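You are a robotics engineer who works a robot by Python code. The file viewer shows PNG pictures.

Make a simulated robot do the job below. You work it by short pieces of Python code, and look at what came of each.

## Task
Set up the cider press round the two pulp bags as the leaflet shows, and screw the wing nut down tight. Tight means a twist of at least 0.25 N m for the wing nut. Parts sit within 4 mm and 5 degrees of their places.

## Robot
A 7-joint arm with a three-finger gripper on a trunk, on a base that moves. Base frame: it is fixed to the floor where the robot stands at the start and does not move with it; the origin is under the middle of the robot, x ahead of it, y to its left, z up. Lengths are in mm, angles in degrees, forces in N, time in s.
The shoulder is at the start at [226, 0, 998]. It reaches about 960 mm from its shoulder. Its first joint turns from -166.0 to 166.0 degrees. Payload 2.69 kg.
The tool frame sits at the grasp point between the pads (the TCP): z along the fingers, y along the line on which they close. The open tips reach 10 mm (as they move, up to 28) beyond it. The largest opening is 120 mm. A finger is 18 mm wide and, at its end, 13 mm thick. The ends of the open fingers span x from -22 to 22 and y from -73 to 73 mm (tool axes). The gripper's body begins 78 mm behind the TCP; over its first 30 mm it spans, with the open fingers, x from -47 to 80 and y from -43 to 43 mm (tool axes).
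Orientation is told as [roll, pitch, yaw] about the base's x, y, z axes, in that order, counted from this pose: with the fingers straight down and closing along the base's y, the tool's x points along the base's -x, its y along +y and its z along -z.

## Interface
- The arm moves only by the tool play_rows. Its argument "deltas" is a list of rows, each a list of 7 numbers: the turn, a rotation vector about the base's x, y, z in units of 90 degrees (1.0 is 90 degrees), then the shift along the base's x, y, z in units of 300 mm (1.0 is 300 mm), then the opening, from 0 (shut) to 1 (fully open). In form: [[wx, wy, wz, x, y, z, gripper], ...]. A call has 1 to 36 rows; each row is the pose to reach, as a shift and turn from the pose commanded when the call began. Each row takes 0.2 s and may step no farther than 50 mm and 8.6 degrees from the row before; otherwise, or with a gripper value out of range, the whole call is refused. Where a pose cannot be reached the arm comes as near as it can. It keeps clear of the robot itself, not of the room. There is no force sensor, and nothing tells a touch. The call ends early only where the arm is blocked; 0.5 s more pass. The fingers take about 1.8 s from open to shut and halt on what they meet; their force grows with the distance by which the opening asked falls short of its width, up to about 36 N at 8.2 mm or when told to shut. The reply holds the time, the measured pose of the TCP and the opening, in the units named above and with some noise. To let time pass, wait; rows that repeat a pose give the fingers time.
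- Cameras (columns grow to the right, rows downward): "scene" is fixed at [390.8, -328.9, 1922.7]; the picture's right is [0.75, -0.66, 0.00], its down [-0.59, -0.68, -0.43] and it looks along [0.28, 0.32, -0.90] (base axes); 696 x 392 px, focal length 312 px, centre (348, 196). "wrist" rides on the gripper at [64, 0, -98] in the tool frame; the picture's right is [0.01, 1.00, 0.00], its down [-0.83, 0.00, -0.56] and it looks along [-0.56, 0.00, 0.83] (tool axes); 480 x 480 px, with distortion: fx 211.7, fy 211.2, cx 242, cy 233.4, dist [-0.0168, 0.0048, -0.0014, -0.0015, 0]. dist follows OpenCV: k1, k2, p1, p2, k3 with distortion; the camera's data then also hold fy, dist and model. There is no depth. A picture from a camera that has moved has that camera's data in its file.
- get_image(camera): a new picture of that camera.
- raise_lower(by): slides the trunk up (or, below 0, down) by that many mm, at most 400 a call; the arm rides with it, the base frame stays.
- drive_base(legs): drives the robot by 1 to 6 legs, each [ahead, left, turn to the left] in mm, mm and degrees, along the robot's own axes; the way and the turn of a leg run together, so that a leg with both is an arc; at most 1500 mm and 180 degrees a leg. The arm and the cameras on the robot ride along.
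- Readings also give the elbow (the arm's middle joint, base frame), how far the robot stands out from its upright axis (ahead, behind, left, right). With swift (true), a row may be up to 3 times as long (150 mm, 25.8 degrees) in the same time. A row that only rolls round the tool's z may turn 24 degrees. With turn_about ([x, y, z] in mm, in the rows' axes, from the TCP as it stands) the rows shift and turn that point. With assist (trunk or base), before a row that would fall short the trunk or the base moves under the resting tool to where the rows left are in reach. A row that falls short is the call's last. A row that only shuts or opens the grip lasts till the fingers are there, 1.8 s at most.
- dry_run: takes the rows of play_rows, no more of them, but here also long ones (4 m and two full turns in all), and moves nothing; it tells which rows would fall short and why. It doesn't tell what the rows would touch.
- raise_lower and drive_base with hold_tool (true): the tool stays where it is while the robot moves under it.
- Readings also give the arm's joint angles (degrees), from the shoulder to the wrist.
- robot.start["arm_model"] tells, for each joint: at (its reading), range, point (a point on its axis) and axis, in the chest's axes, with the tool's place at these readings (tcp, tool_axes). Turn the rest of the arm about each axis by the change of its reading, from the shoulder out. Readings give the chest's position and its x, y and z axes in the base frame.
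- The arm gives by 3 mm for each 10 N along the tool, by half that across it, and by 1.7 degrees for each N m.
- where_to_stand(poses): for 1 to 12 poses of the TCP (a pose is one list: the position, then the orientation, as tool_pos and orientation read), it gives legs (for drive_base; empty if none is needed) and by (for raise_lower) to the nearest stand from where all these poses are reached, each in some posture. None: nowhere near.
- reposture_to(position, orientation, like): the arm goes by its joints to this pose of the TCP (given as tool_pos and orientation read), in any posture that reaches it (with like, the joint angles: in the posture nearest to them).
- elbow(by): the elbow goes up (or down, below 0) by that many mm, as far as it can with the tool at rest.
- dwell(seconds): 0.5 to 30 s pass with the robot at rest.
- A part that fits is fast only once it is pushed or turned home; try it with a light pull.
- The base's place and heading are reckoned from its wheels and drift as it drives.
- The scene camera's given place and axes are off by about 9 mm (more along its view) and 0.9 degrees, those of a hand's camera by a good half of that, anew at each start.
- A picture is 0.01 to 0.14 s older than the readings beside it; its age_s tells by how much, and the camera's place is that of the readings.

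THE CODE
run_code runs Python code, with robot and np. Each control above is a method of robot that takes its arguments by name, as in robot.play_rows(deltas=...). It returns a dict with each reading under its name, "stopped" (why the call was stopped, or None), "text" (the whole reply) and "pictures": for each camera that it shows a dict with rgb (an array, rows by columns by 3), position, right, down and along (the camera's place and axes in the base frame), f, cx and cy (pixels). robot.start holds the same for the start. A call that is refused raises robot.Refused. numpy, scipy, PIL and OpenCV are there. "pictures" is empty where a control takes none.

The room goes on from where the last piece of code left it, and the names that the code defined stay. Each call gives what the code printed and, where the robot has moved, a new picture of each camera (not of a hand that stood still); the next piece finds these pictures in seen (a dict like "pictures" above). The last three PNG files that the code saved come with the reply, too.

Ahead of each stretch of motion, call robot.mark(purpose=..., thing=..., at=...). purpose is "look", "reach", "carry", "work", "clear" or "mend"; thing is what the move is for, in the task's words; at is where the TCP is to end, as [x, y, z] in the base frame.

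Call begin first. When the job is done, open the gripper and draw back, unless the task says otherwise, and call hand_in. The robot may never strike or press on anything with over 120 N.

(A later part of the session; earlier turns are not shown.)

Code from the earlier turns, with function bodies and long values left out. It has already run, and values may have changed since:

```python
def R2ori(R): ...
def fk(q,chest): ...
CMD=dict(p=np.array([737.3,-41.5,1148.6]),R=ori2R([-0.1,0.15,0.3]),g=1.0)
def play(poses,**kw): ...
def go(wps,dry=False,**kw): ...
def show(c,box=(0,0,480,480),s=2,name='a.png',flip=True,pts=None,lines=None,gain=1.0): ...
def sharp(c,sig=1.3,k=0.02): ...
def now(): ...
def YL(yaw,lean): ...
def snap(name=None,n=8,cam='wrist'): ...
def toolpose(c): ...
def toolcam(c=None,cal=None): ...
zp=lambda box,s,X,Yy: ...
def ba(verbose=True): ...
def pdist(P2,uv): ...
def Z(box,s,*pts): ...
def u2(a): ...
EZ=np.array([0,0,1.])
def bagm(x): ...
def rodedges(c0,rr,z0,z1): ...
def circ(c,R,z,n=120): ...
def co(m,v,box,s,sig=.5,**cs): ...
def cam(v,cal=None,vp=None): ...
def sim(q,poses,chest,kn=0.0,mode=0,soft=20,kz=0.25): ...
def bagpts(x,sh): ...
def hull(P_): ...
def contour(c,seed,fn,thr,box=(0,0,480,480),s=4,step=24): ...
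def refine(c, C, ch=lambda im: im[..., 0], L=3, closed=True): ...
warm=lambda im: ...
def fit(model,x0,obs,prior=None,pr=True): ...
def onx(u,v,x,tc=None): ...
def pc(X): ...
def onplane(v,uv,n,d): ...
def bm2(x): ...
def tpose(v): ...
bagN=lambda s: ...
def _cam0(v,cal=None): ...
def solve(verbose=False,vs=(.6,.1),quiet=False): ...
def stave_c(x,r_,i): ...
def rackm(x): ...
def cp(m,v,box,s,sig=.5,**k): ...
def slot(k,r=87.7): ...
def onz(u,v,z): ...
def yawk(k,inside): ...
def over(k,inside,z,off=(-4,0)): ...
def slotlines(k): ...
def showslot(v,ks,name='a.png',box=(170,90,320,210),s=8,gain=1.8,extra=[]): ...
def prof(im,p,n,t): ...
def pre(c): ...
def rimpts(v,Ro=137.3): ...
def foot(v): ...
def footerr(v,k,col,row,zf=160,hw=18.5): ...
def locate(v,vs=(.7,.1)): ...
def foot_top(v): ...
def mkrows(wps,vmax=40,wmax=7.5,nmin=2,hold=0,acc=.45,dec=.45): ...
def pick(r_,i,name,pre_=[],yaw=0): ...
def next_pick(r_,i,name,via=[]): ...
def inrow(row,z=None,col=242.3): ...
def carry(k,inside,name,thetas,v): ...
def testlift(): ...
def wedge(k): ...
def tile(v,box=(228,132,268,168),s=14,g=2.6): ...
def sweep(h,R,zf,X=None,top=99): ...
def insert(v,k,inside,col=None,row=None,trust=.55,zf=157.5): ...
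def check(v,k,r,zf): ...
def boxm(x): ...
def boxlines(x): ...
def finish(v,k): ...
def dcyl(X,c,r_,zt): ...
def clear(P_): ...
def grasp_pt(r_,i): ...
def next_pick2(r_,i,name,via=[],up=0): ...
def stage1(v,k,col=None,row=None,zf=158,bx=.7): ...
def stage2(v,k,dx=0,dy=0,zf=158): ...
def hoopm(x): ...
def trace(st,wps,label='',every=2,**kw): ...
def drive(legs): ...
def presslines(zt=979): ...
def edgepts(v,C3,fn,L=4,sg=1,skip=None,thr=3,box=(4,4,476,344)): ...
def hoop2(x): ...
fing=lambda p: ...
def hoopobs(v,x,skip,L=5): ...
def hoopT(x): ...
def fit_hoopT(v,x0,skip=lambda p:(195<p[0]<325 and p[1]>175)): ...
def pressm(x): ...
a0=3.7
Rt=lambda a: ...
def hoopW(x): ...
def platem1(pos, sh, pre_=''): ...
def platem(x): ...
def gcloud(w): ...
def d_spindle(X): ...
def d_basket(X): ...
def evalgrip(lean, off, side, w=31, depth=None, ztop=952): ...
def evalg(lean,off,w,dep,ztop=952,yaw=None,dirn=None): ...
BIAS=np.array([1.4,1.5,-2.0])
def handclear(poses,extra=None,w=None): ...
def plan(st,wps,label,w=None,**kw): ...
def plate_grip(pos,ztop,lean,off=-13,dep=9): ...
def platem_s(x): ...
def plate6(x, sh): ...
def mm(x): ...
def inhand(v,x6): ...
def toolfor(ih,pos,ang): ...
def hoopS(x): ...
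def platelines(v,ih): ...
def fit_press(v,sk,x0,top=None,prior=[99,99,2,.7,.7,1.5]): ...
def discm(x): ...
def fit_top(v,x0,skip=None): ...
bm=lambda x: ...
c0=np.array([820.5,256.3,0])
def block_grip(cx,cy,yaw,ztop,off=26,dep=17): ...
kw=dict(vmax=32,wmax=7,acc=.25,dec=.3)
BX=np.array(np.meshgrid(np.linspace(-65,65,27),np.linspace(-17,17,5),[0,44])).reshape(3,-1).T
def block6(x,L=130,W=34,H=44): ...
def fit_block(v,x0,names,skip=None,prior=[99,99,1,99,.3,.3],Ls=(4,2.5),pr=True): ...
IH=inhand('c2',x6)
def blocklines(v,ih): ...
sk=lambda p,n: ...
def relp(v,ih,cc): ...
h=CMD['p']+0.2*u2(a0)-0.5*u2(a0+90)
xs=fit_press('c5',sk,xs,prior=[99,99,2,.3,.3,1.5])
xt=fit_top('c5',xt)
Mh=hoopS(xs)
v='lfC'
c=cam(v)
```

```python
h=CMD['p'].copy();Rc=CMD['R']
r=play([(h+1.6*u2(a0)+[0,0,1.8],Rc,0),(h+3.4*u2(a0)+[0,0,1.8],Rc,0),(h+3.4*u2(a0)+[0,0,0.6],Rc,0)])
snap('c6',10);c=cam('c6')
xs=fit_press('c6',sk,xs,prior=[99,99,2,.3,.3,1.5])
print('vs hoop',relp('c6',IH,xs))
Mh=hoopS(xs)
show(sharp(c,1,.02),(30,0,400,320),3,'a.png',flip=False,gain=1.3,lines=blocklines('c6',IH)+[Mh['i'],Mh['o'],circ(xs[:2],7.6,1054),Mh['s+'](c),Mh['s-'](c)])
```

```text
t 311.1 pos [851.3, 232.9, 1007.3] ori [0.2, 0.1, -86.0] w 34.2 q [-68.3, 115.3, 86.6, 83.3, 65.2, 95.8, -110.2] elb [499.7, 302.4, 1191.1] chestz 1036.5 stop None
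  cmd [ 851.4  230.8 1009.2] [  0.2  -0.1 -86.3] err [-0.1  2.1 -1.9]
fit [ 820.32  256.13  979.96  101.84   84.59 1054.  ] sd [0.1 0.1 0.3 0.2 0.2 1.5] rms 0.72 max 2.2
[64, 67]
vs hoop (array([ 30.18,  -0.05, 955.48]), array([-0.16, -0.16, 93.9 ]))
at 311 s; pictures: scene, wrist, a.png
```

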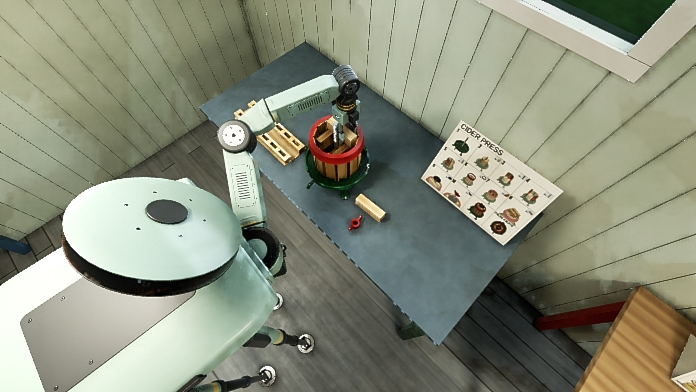

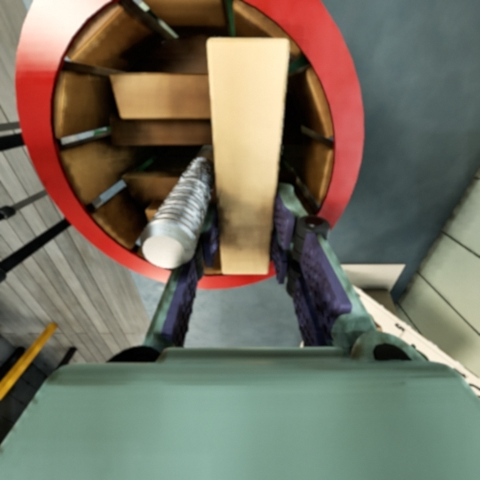

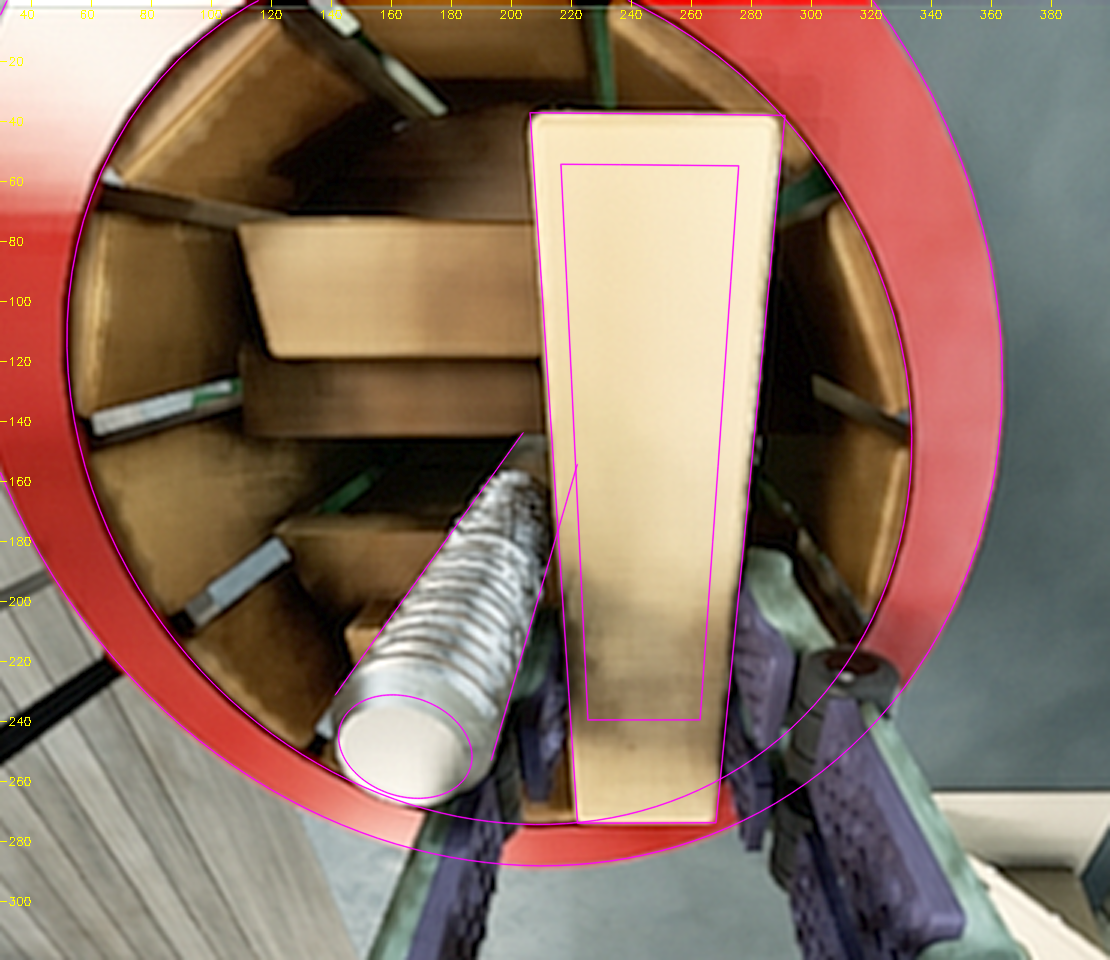

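```python
p0=CMD['p'].copy();Rc=CMD['R']
robot.mark(purpose='clear',thing='block',at=(p0+[0,0,35]).round().tolist())
gb,Rb=block_grip(796.6,20,97.9,781.5)
Wa=[(p0+[0,-3,32],Rc,.35),(p0+[4,-50,44],YL(262,0),.36),(np.array([835,95,1020.]),YL(195,0),.4),(np.array([805,55,935.]),YL(130,0),.44),(gb-BIAS+[0,0,70],Rb,.45)]
st=now();st['g']=.34;plan(st,Wa,'to block',wmax=8.2)
play([(p0,Rc,.34)])
robot.mark(purpose='reach',thing='block',at=gb.round().tolist())
r=go(Wa,wmax=8.2)
snap('e0',10);print((tpose('e0')[0]-CMD['p']).round(1), 'arm clear',clear(fk(np.array(r['joint angles']),np.array(r['chest position']))[2]))
xk=fit_block('e0',[796.6,20,737.5,97.9,0,0],['tr','tl','tn','tf'],Ls=(6,4,2.5))
show(sharp(cam('e0'),1,.02),(170,30,440,260),4,'a.png',flip=False,lines=[v for v in block6(xk).values() if v.ndim==2])
```

```text
to block 24 rows q [-61.  89.  80. 115.  86.  99.  28.] elb [ 554.  310. 1037.] minclear 65 minelbz 1037 short 0.0 margin [95.  8. 62. 32. 78. 11. 62.]
    hand: spindle, basket, lowest z [  6.1  12.2 833.7]
t 311.8 pos [851.7, 233.0, 1007.3] ori [0.2, 0.1, -86.0] w 40.4 q [-68.3, 115.2, 86.8, 83.2, 65.4, 95.6, -110.2] elb [501.5, 302.6, 1191.1] chestz 1036.4 stop None
  cmd [ 851.4  230.8 1009.2] [  0.2  -0.1 -86.3] err [ 0.3  2.2 -1.9]
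t 317.0 pos [792.0, 44.8, 861.0] ori [-0.1, -0.3, 98.0] w 53.7 q [-61.2, 93.0, 82.8, 115.0, 84.4, 95.4, 28.4] elb [552.3, 312.3, 1059.9] chestz 1036.5 stop None
  cmd [791.6  44.3 863.5] [ 0.   0.  97.9] err [ 0.4  0.5 -2.5]
[ 1.9  2.4 -2.7] arm clear 69.1043556003742
fit [797.65  20.25 737.81  97.89  -0.52  -0.14] sd [0.2 0.2 0.3 0.1 0.3 0.3] rms 0.2 max 0.6
at 317 s; pictures: scene, wrist, a.png
```

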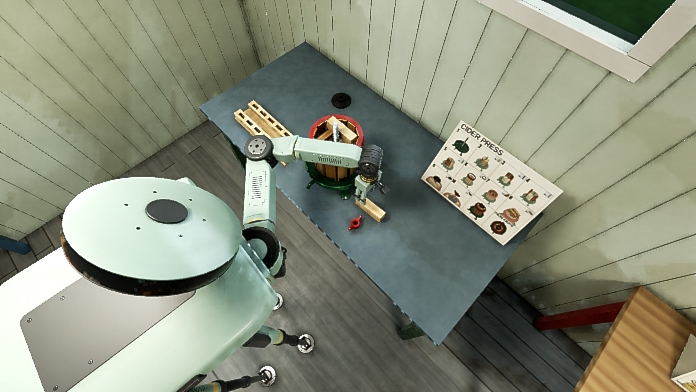

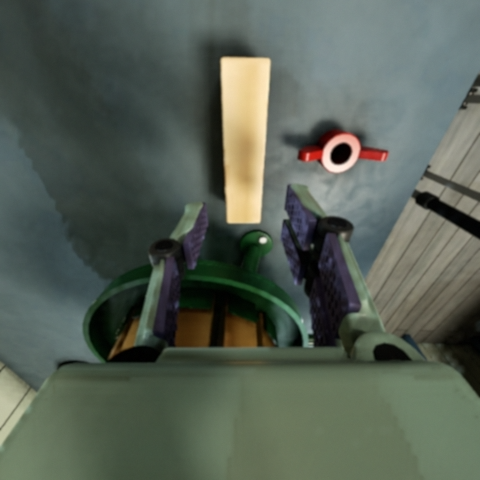

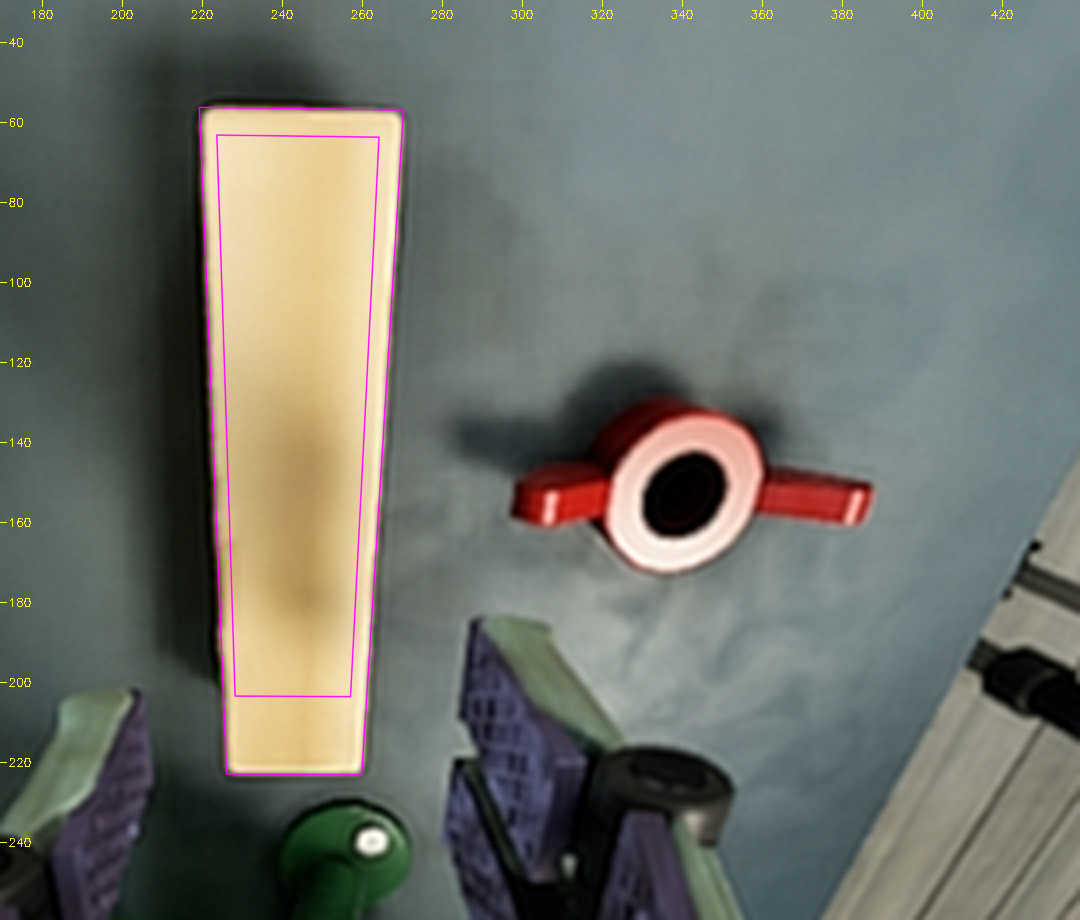

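```python
gb,Rb=block_grip(xk[0],xk[1],xk[3],781.5,off=27);bb=np.array([1.3,1.8,-2.4]);gc=gb-bb
r=play(mkrows([(gc+[0,0,25],Rb,.42),(gc,Rb,.39)],vmax=26)+[(gc,Rb,0.0)])
snap('e1',8);print((tpose('e1')[0]-CMD['p']).round(1),r['width']);assert 31<r['width']<36
tb=c0-30*u2(a0)+27*u2(a0+90)+1008*EZ
robot.mark(purpose='carry',thing='block',at=tb.round().tolist())
r=go([(gc+[0,0,20],)],vmax=10)
snap('e2',10);print((tpose('e2')[0]-CMD['p']).round(1),r['width'])
skb=lambda p:175<p[1]<290 and not(232<p[0]<258)
x6=fit_block('e2',xk+[0,0,19.5,0,0,0],['tr','tl','tn','tf'],skb,prior=[99,99,1.5,99,1,.5],Ls=(7,4,2.5))
show(sharp(cam('e2'),1,.02),(170,0,470,300),3.5,'a.png',flip=False,lines=[v for v in block6(x6).values() if v.ndim==2])
```

```text
t 319.3 pos [795.3, 45.6, 790.7] ori [0.1, -0.2, 98.1] w 33.8 q [-61.3, 89.3, 89.6, 115.3, 90.6, 90.9, 28.6] elb [552.8, 313.5, 1020.7] chestz 1025.9 stop None
  cmd [792.6  45.2 793.9] [ 0.   0.  97.9] err [ 2.7  0.4 -3.2]
[ 1.4  3.  -3.6] 33.8
t 320.5 pos [792.9, 48.0, 811.7] ori [0.1, -0.4, 98.1] w 33.8 q [-61.4, 90.9, 87.4, 115.3, 88.2, 92.3, 28.6] elb [552.8, 311.3, 1031.9] chestz 1025.9 stop None
  cmd [792.6  45.2 813.9] [ 0.   0.  97.9] err [ 0.3  2.8 -2.2]
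[-0.   3.  -1.1] 33.8
fit [796.54  21.62 758.8   97.75   0.22  -0.19] sd [0.4 0.1 0.2 0.2 0.3 0.5] rms 0.13 max 0.4
at 321 s; pictures: scene, wrist, a.png
```

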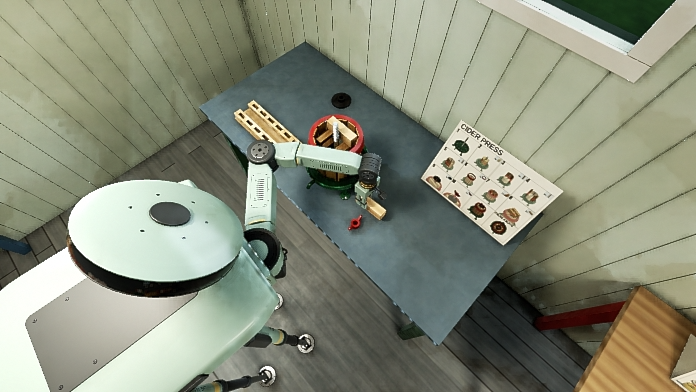

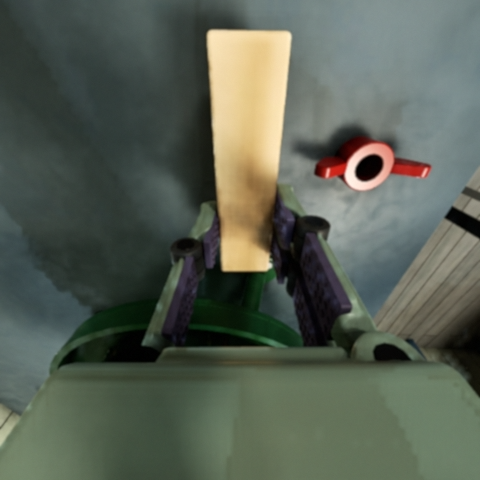

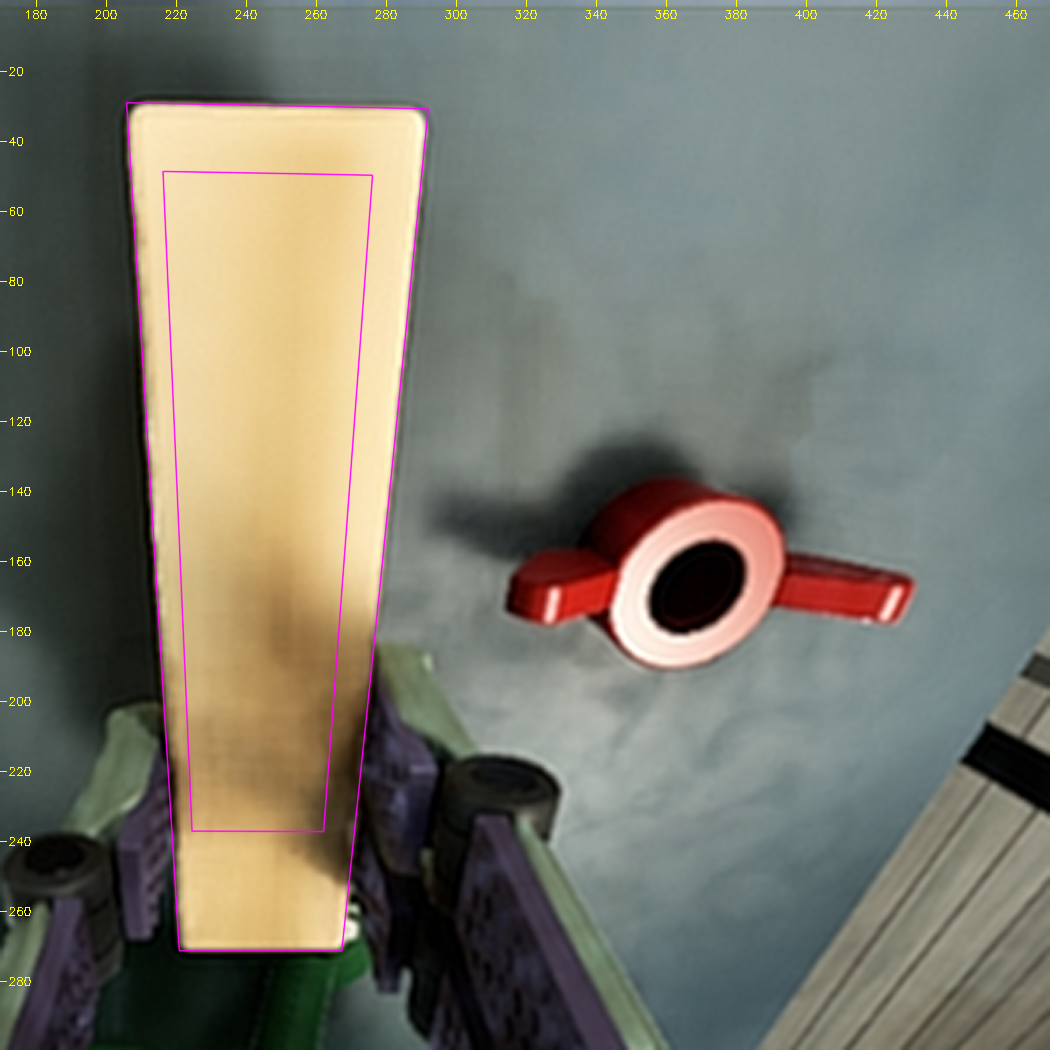

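```python
IH=inhand('e2',x6);print(IH[0].round(1))
tb,Rtb=toolfor(IH,c0-29*u2(a0)+955*EZ,a0+90);print(tb.round(1),R2ori(Rtb).round(2))
hv=tb-BIAS+[-5,0,36]
Wb=[(gc+[0,0,80],),(np.array([775,75,1015.]),),(np.array([757,190,1056.]),Rtb),(hv+[-24,-8,7],Rtb),(hv,Rtb)]
plan(now(),Wb,'carry',w=34,**kw);ps=mkrows(Wb,**kw)
cl=np.array([(round(d_basket(X).min()),round(d_spindle(X).min())) for X in [p_+BIAS+(IH[0]+BX@IH[1].T)@R_.T for p_,R_,_ in ps]]);print(cl.tolist())
assert cl.min()>6 and handclear(ps,w=34)[0]>4
r=play(ps);print(r['width'])
snap('e3',10);c=cam('e3')
xs=fit_press('e3',sk,[c0[0],c0[1],980,101.8,84.6,1054],prior=[99,99,2,.3,.3,1.5])
xt=fit_top('e3',[xs[0],xs[1],1054,7.6])
print('vs hoop',relp('e3',IH,xs),'vs spindle',relp('e3',IH,xt))
Mh=hoopS(xs)
show(sharp(c,1,.02),(0,0,400,350),2.8,'a.png',flip=False,gain=1.3,lines=blocklines('e3',IH)+[Mh['i'],Mh['o'],discm(xt)['d']]+[v for k,v in block6(np.r_[xs[:2]+30.2*u2(a0)[:2],955,a0+90,0,0]).items() if v.ndim==2 and k[0]=='t'])
```

```text
[27.2 -0.2 53.8]
[ 789.7  281.4 1008.9] [ 0.28 -0.23 94.06]
carry 17 rows q [-80. 113.  75.  87.  67. 105.  73.] elb [ 442.  327. 1175.] minclear 48 minelbz 1037 short 0.0 margin [81. 11. 61. 32. 77.  7. 99.]
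    hand: spindle, basket, lowest z [  9.1  35.4 790.6]
[[63, 161], [63, 161], [63, 161], [63, 160], [61, 158], [56, 153], [49, 146], [39, 136], [19, 116], [6, 91], [14, 67], [19, 47], [18, 37], [18, 35], [16, 30], [12, 15], [10, 7]]
Traceback (most recent call last):
  File "code178", line 8, in <module>
    assert cl.min()>6 and handclear(ps,w=34)[0]>4
           ^^^^^^^^^^^^^^^^^^^^^^^^^^^^^^^^^^^^^^
AssertionError
at 321 s; pictures: none, as the robot has not moved
```

```python
Wb=[(gc+[0,0,80],),(np.array([774,58,1020.]),),(np.array([757,185,1058.]),Rtb),(hv+[-24,-8,7],Rtb),(hv,Rtb)]
ps=mkrows(Wb,**kw)
cl=np.array([(round(d_basket(X).min()),round(d_spindle(X).min())) for X in [p_+BIAS+(IH[0]+BX@IH[1].T)@R_.T for p_,R_,_ in ps]]);print(cl.tolist())
assert cl.min()>6 and handclear(ps,w=34)[0]>4
r=play(ps);print(r['width'])
snap('e3',10);c=cam('e3')
xs=fit_press('e3',sk,[c0[0],c0[1],980,101.8,84.6,1054],prior=[99,99,2,.3,.3,1.5])
xt=fit_top('e3',[xs[0],xs[1],1054,7.6])
print('vs hoop',relp('e3',IH,xs),'vs spindle',relp('e3',IH,xt))
Mh=hoopS(xs)
show(sharp(c,1,.02),(0,0,400,350),2.8,'a.png',flip=False,gain=1.3,lines=blocklines('e3',IH)+[Mh['i'],Mh['o'],discm(xt)['d']]+[v for k,v in block6(np.r_[xs[:2]+30.2*u2(a0)[:2],955,a0+90,0,0]).items() if v.ndim==2 and k[0]=='t'])
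```

```text
[[63, 161], [63, 161], [63, 161], [63, 160], [63, 160], [61, 158], [59, 156], [56, 153], [44, 141], [19, 116], [13, 90], [19, 65], [21, 45], [20, 37], [19, 34], [16, 30], [11, 14], [10, 7]]
t 324.7 pos [785.2, 282.7, 1044.0] ori [0.4, -0.3, 94.1] w 33.8 q [-77.8, 109.0, 71.6, 86.8, 71.0, 108.9, 71.4] elb [452.3, 334.9, 1155.2] chestz 1025.6 stop None
  cmd [ 783.3  279.9 1046.9] [ 0.3 -0.2 94.1] err [ 1.9  2.8 -2.9]
33.8
fit [ 820.81  258.18  979.59  101.96   84.37 1054.  ] sd [0.1 0.1 0.4 0.2 0.2 1.5] rms 0.63 max 2.3
[62, 64]
fit [ 819.69  256.36 1053.9     7.49] sd [0.3 0.4 1.  0.1] rms 0.19 max 0.6
vs hoop (array([-33.6 ,   1.79, 990.01]), array([ 0.21,  0.11, 93.79])) vs spindle (array([-32.36,   3.53, 990.01]), array([ 0.21,  0.11, 93.79]))
at 325 s; pictures: scene, wrist, a.png
```

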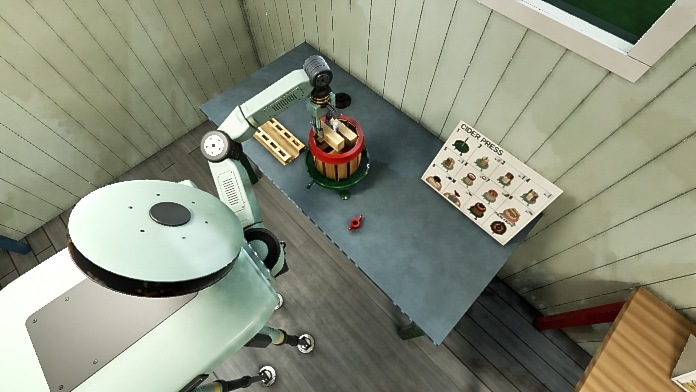

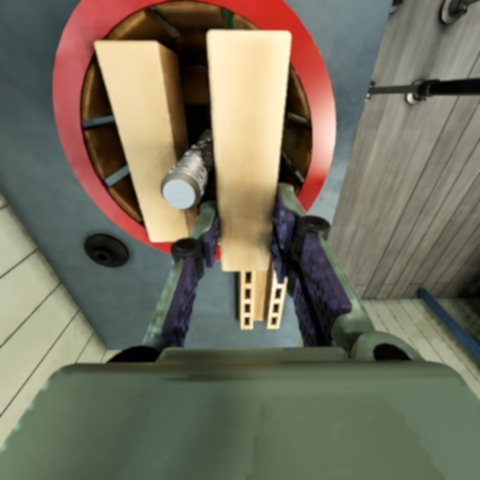

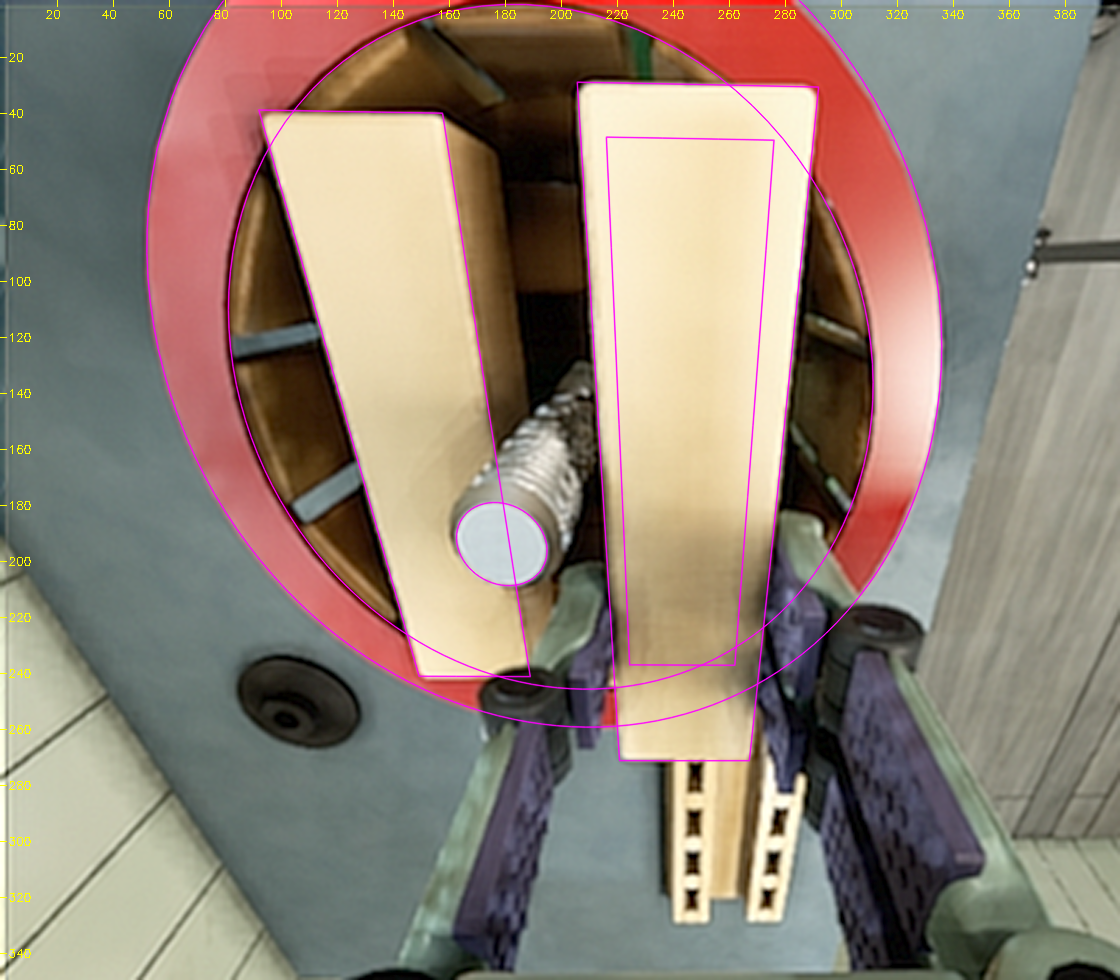

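```python
h=CMD['p']+4.3*u2(a0)-2.8*u2(a0+90)
r=go([(h+[0,0,-3],),(h+[0,0,-10.5],)],vmax=7)
snap('e4',10);c=cam('e4')
xs=fit_press('e4',sk,xs,prior=[99,99,2,.3,.3,1.5]);xt=fit_top('e4',xt)
print('vs hoop',relp('e4',IH,xs),'vs spindle',relp('e4',IH,xt))
```

```text
t 325.9 pos [790.2, 278.0, 1034.0] ori [0.3, -0.3, 94.0] w 33.8 q [-77.3, 108.4, 72.3, 87.5, 71.5, 108.0, 70.7] elb [451.4, 333.3, 1149.5] chestz 1025.6 stop None
  cmd [ 787.8  277.4 1036.4] [ 0.3 -0.2 94.1] err [ 2.4  0.6 -2.4]
fit [ 820.7   256.43  978.82  101.91   84.4  1054.  ] sd [0.1 0.1 0.4 0.2 0.2 1.5] rms 0.64 max 2.0
[63, 68]
fit [ 819.44  254.2  1053.83    7.41] sd [0.2 0.5 1.  0.1] rms 0.22 max 0.7
vs hoop (array([-29.77,  -2.76, 979.8 ]), array([ 0.19,  0.12, 93.74])) vs spindle (array([-28.37,  -0.61, 979.8 ]), array([ 0.19,  0.12, 93.74]))
at 326 s; pictures: scene, wrist
```

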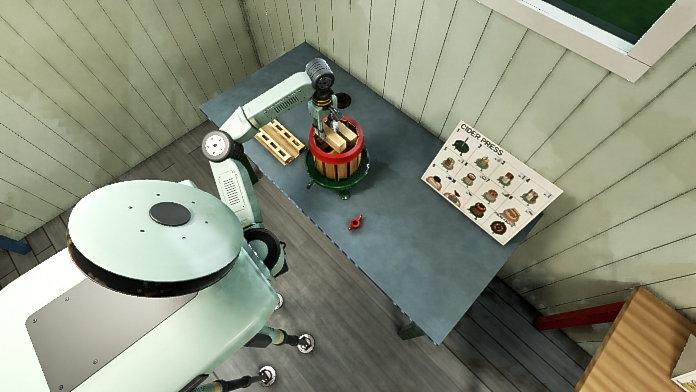

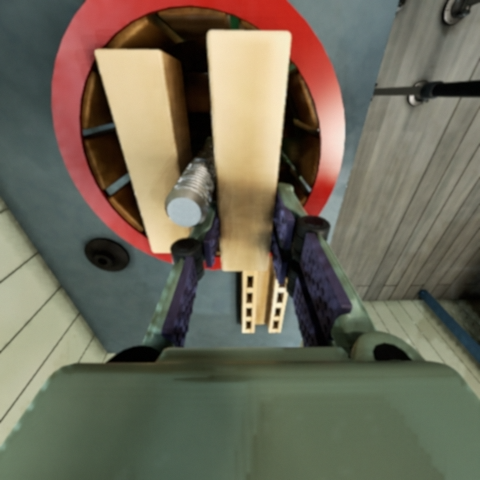

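```python
h=CMD['p']+0.5*u2(a0)+1.9*u2(a0+90)
r=go([(h+[0,0,-2],)],vmax=7)
snap('e5',10);c=cam('e5')
xs=fit_press('e5',sk,xs,prior=[99,99,2,.3,.3,1.5]);xt=fit_top('e5',xt)
print('vs hoop',relp('e5',IH,xs),'vs spindle',relp('e5',IH,xt))
def stavetops(cc,z=976.5):
    return [np.array([np.r_[cc[:2],z]+80.8*u2(a0+30*k)+s*19*u2(a0+30*k+90) for s in(-1,1)]) for k in range(12)]
show(sharp(c,1,.02),(60,0,340,290),4,'a.png',flip=False,gain=1.7,lines=blocklines('e5',IH)+stavetops(xt))
```

```text
t 326.6 pos [790.2, 280.5, 1032.3] ori [0.4, -0.3, 94.0] w 33.8 q [-77.4, 108.2, 72.5, 87.5, 71.7, 107.9, 70.9] elb [452.3, 338.5, 1149.4] chestz 1025.6 stop None
  cmd [ 788.1  279.3 1034.4] [ 0.3 -0.2 94.1] err [ 2.1  1.2 -2.1]
fit [ 820.04  257.33  979.79  101.96   84.37 1054.  ] sd [0.1 0.1 0.4 0.2 0.2 1.5] rms 0.62 max 1.8
[63, 63]
fit [ 819.1   255.6  1053.89    7.46] sd [0.2 0.5 1.  0.1] rms 0.16 max 0.5
vs hoop (array([-29.18,  -0.9 , 978.17]), array([ 0.23,  0.16, 93.71])) vs spindle (array([-28.13,   0.77, 978.17]), array([ 0.23,  0.16, 93.71]))
at 327 s; pictures: scene, wrist, a.png
```

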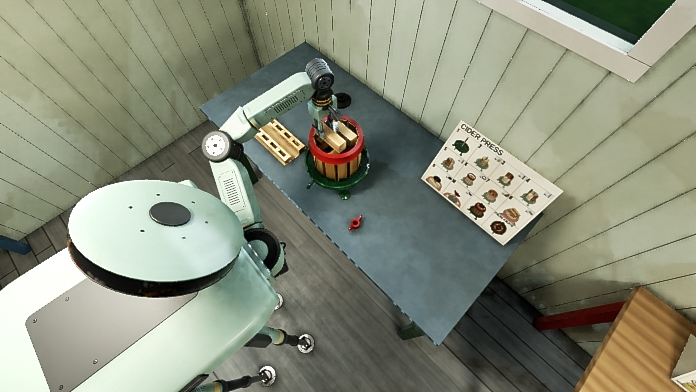

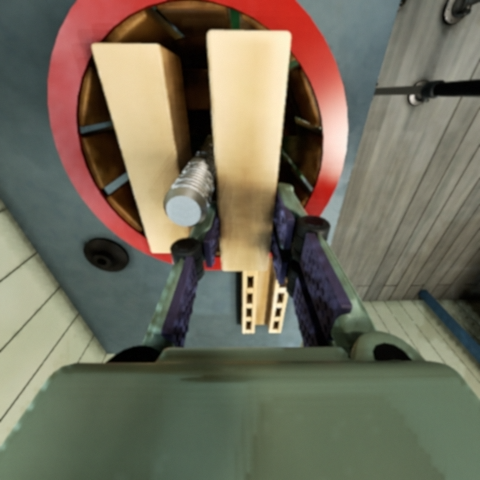

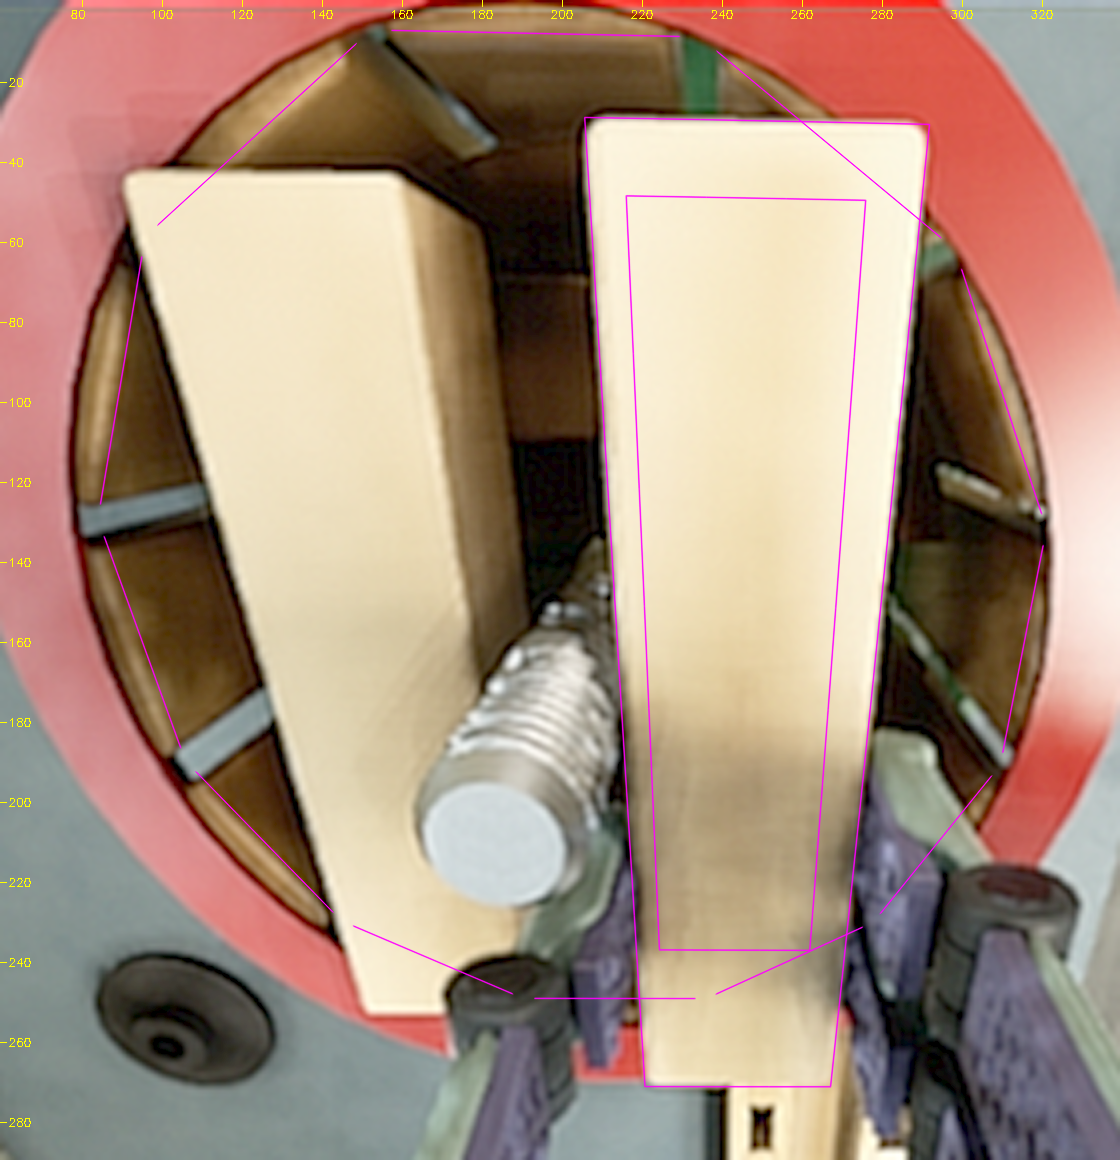

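```python
h=CMD['p'].copy();Rc=CMD['R'];ua=u2(a0)
r=play([(h+[0,0,-3],Rc,0),(h+[0,0,-9],Rc,0),(h+[0,0,-15]-1.2*ua,Rc,0),(h+[0,0,-20]-2.4*ua,Rc,0),(h+[0,0,-24]-2.6*ua,Rc,0)])
snap('e6',10);c=cam('e6')
xs=fit_press('e6',sk,xs,prior=[99,99,2,.3,.3,1.5]);xt=fit_top('e6',xt)
print('vs hoop',relp('e6',IH,xs),'vs spindle',relp('e6',IH,xt))
show(sharp(c,1,.02),(30,0,380,320),3,'a.png',flip=False,gain=1.4,lines=blocklines('e6',IH)+stavetops(xt)+[discm(xt)['d']])
```

```text
t 327.8 pos [786.1, 280.6, 1009.7] ori [0.2, -0.4, 94.1] w 33.8 q [-78.6, 106.3, 73.5, 90.5, 73.0, 106.0, 70.0] elb [447.0, 342.5, 1138.1] chestz 1025.6 stop None
  cmd [ 785.6  279.1 1010.4] [ 0.3 -0.2 94.1] err [ 0.5  1.5 -0.7]
fit [ 820.5   256.91  980.45  102.01   84.33 1054.  ] sd [0.1 0.1 0.3 0.2 0.2 1.5] rms 0.88 max 2.3
[60, 55]
fit [ 819.43  255.36 1053.97    7.52] sd [0.4 0.7 0.9 0.1] rms 0.16 max 0.5
vs hoop (array([-32.05,  -0.22, 956.03]), array([ 0.06,  0.07, 93.69])) vs spindle (array([-30.88,   1.26, 956.03]), array([ 0.06,  0.07, 93.69]))
at 328 s; pictures: scene, wrist, a.png
```

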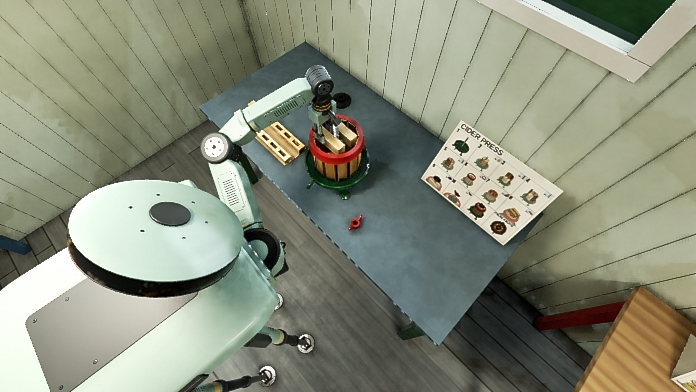

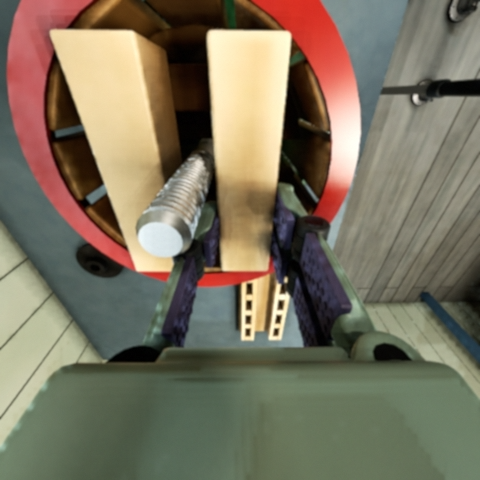

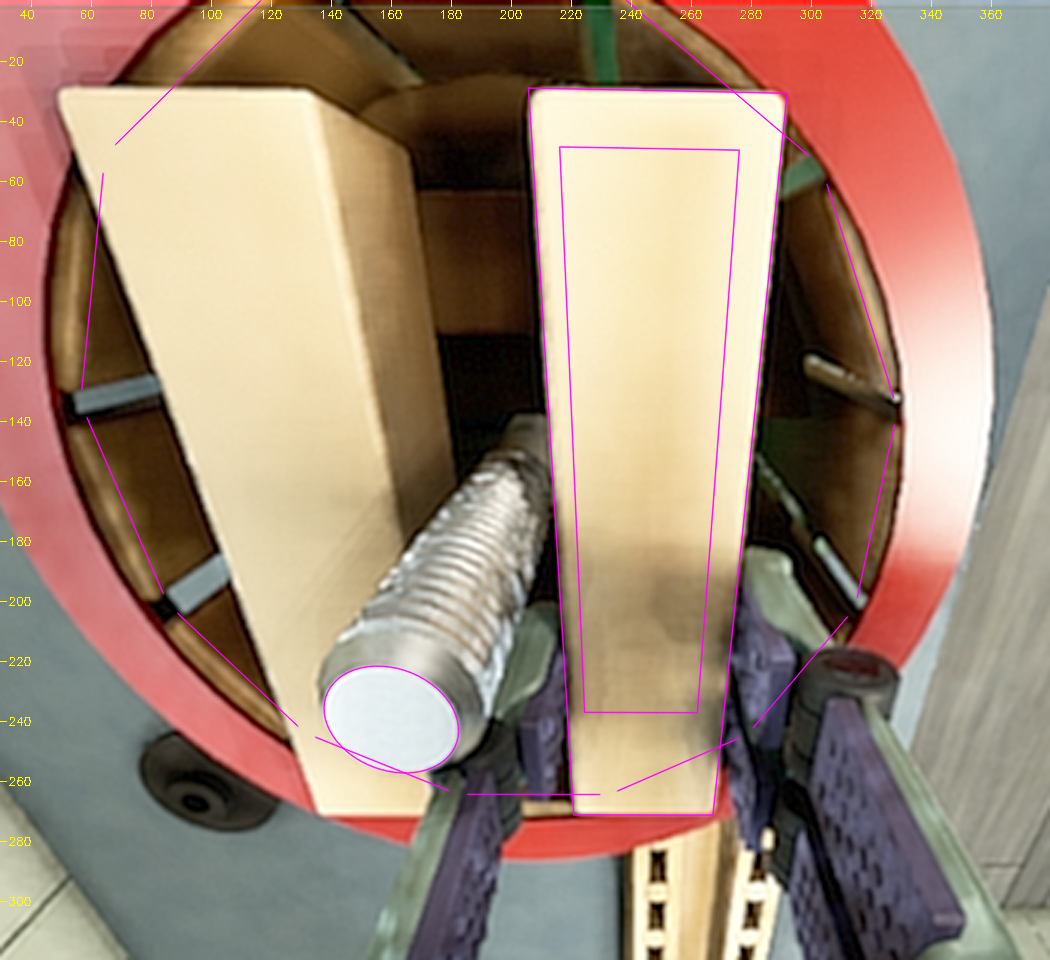

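```python
show(sharp(cam('b5'),1,.02),(45,0,135,85),10,'a.png',flip=False,gain=2.0)
show(sharp(cam('f1'),1,.02),(0,205,135,305),8,'b.png',flip=False,gain=2.2)
show(sharp(cam('f2'),1,.02),(5,190,140,285),8,'c.png',flip=False,gain=2.2)
```

```text
at 328 s; pictures: a.png, b.png, c.png
```

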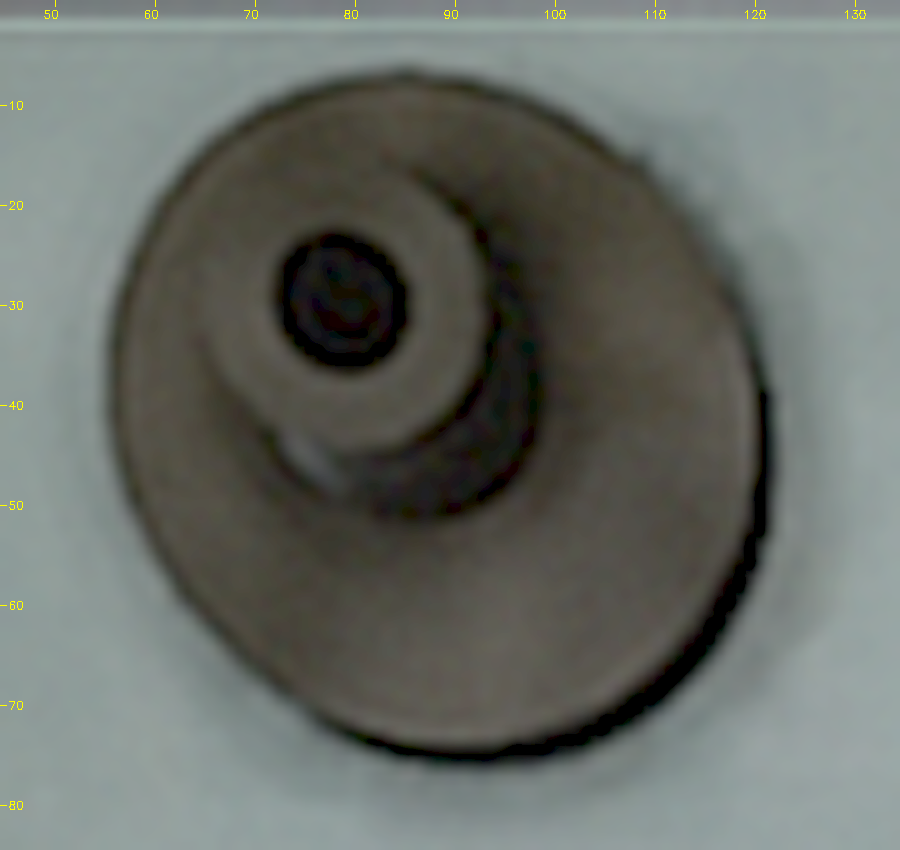

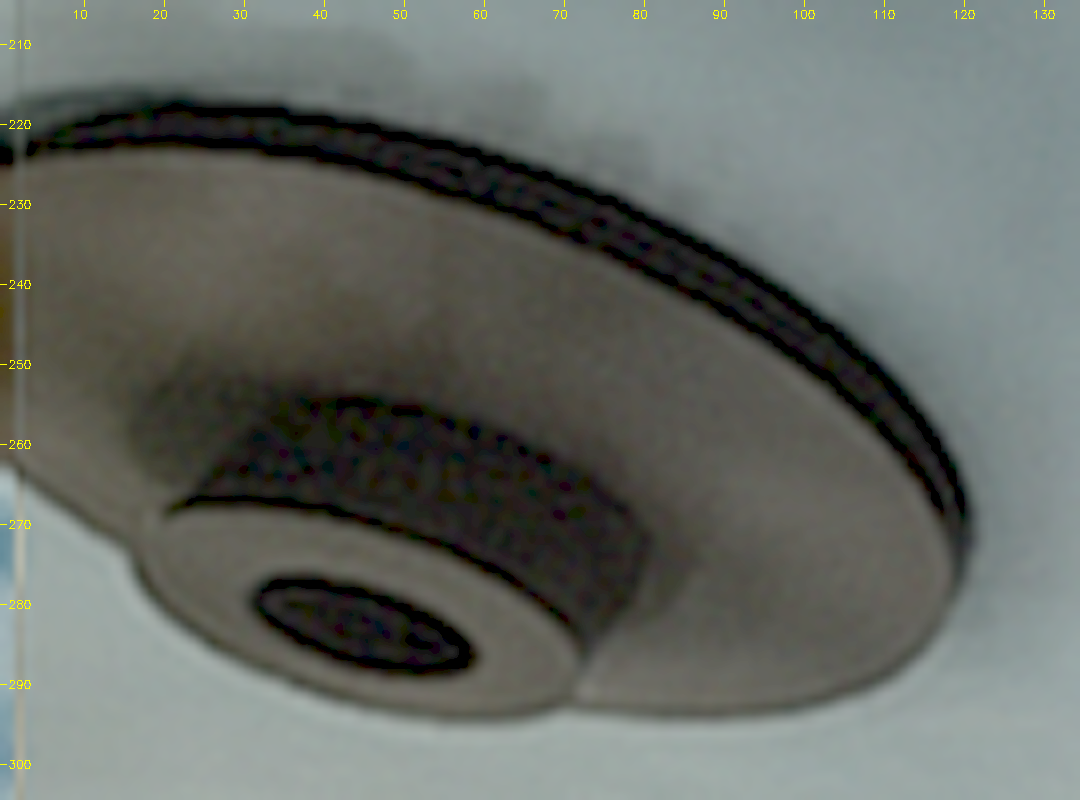

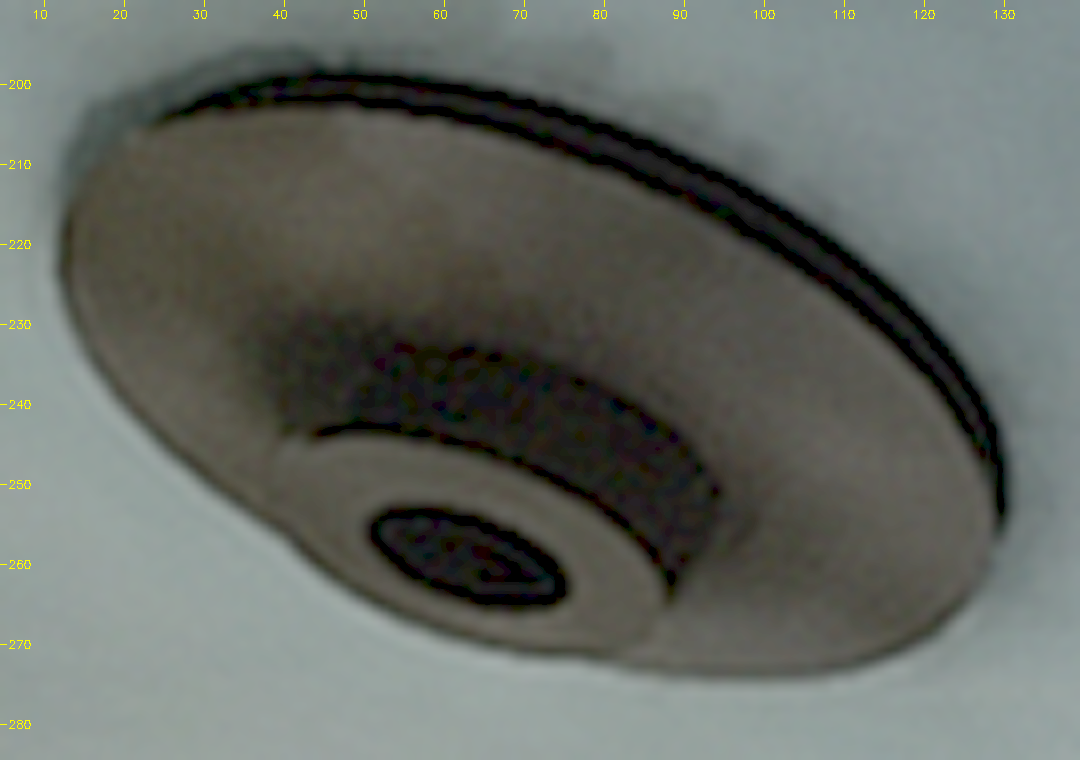

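```python
def washm(x):
    # cx,cy,z0,Rd,td,Rb,H,Rh
    c=x[:2];return dict(b=circ(c,x[3],x[2]),d=circ(c,x[3],x[2]+x[4]),f=circ(c,x[5],x[2]+x[4]),t=circ(c,x[5],x[2]+x[6]),h=circ(c,x[7],x[2]+x[6]))
A_=((45,0,135,85),10);B_=((0,205,135,305),8);C_=((5,190,140,285),8)
WN=[('b5','d',Z(*A_,(108,380),(150,210),(260,105),(400,68),(540,100),(660,180),(745,330),(752,450),(715,600),(620,705),(480,745),(330,722),(220,645),(135,520))),('b5','b',Z(*A_,(773,450),(735,630),(620,738),(480,767))),('b5','h',Z(*A_,(273,290),(295,243),(340,231),(390,255),(410,305),(390,355),(345,370),(295,345))),('b5','t',Z(*A_,(420,178),(482,270),(472,375),(410,440),(340,455),(255,410))),('b5','f',Z(*A_,(540,380),(510,475),(430,520),(340,495)))]
WO=[('f1','d',Z(*B_,(50,157),(200,153),(400,182),(600,250),(800,365),(920,490),(955,580),(900,665),(760,716),(620,711),(60,500))),('f1','b',Z(*B_,(200,103),(400,128),(600,192),(800,300),(930,425))),('f1','h',Z(*B_,(251,600),(310,575),(400,595),(460,630),(478,660),(420,677),(330,657))),('f1','t',Z(*B_,(180,515),(270,505),(400,532),(500,580),(575,650),(560,700),(470,722),(320,690),(190,630),(135,560))),('f1','f',Z(*B_,(340,392),(500,430),(610,492))),
('f2','d',Z(*C_,(60,260),(160,132),(330,107),(500,130),(700,215),(880,355),(980,480),(980,580),(880,662),(760,680),(200,480),(100,370))),('f2','b',Z(*C_,(340,72),(520,97),(700,168),(880,298),(990,430))),('f2','h',Z(*C_,(367,535),(420,506),(500,520),(555,560),(568,592),(520,609),(430,590))),('f2','t',Z(*C_,(320,440),(400,437),(520,475),(620,540),(662,605),(560,657),(420,630),(310,560))),('f2','f',Z(*C_,(450,340),(600,385),(700,460)))]
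def wash2(x):
    M=washm(x[:8]);y=x[:8].copy();y[:2]=x[8:10];M.update({'n'+k:v for k,v in washm(y).items()});return M
xw=fit(wash2,[1095,556,738.5,46,5,20,24,11,1091,554],WO+[(v,'n'+n,u_) for v,n,u_ in WN],prior=[99,99,1]+[99]*7)
show(sharp(cam('f2'),1,.02),C_[0],6,'a.png',flip=False,gain=2.2,lines=list(washm(xw[:8]).values()))
show(sharp(cam('e1'),1,.02),(310,130,470,220),7,'b.png',flip=False,gain=1.3)
show(sharp(cam('k4d'),1,.02),(320,195,385,245),14,'c.png',flip=False,gain=1.3)
```

```text
fit [1097.63  561.75  736.87   50.31    6.51   19.61   24.86    9.94 1094.65  559.2 ] sd [0.5 1.  0.7 0.2 0.3 0.2 0.3 0.2 0.5 0.5] rms 0.93 max 4.0
at 328 s; pictures: a.png, b.png, c.png
```

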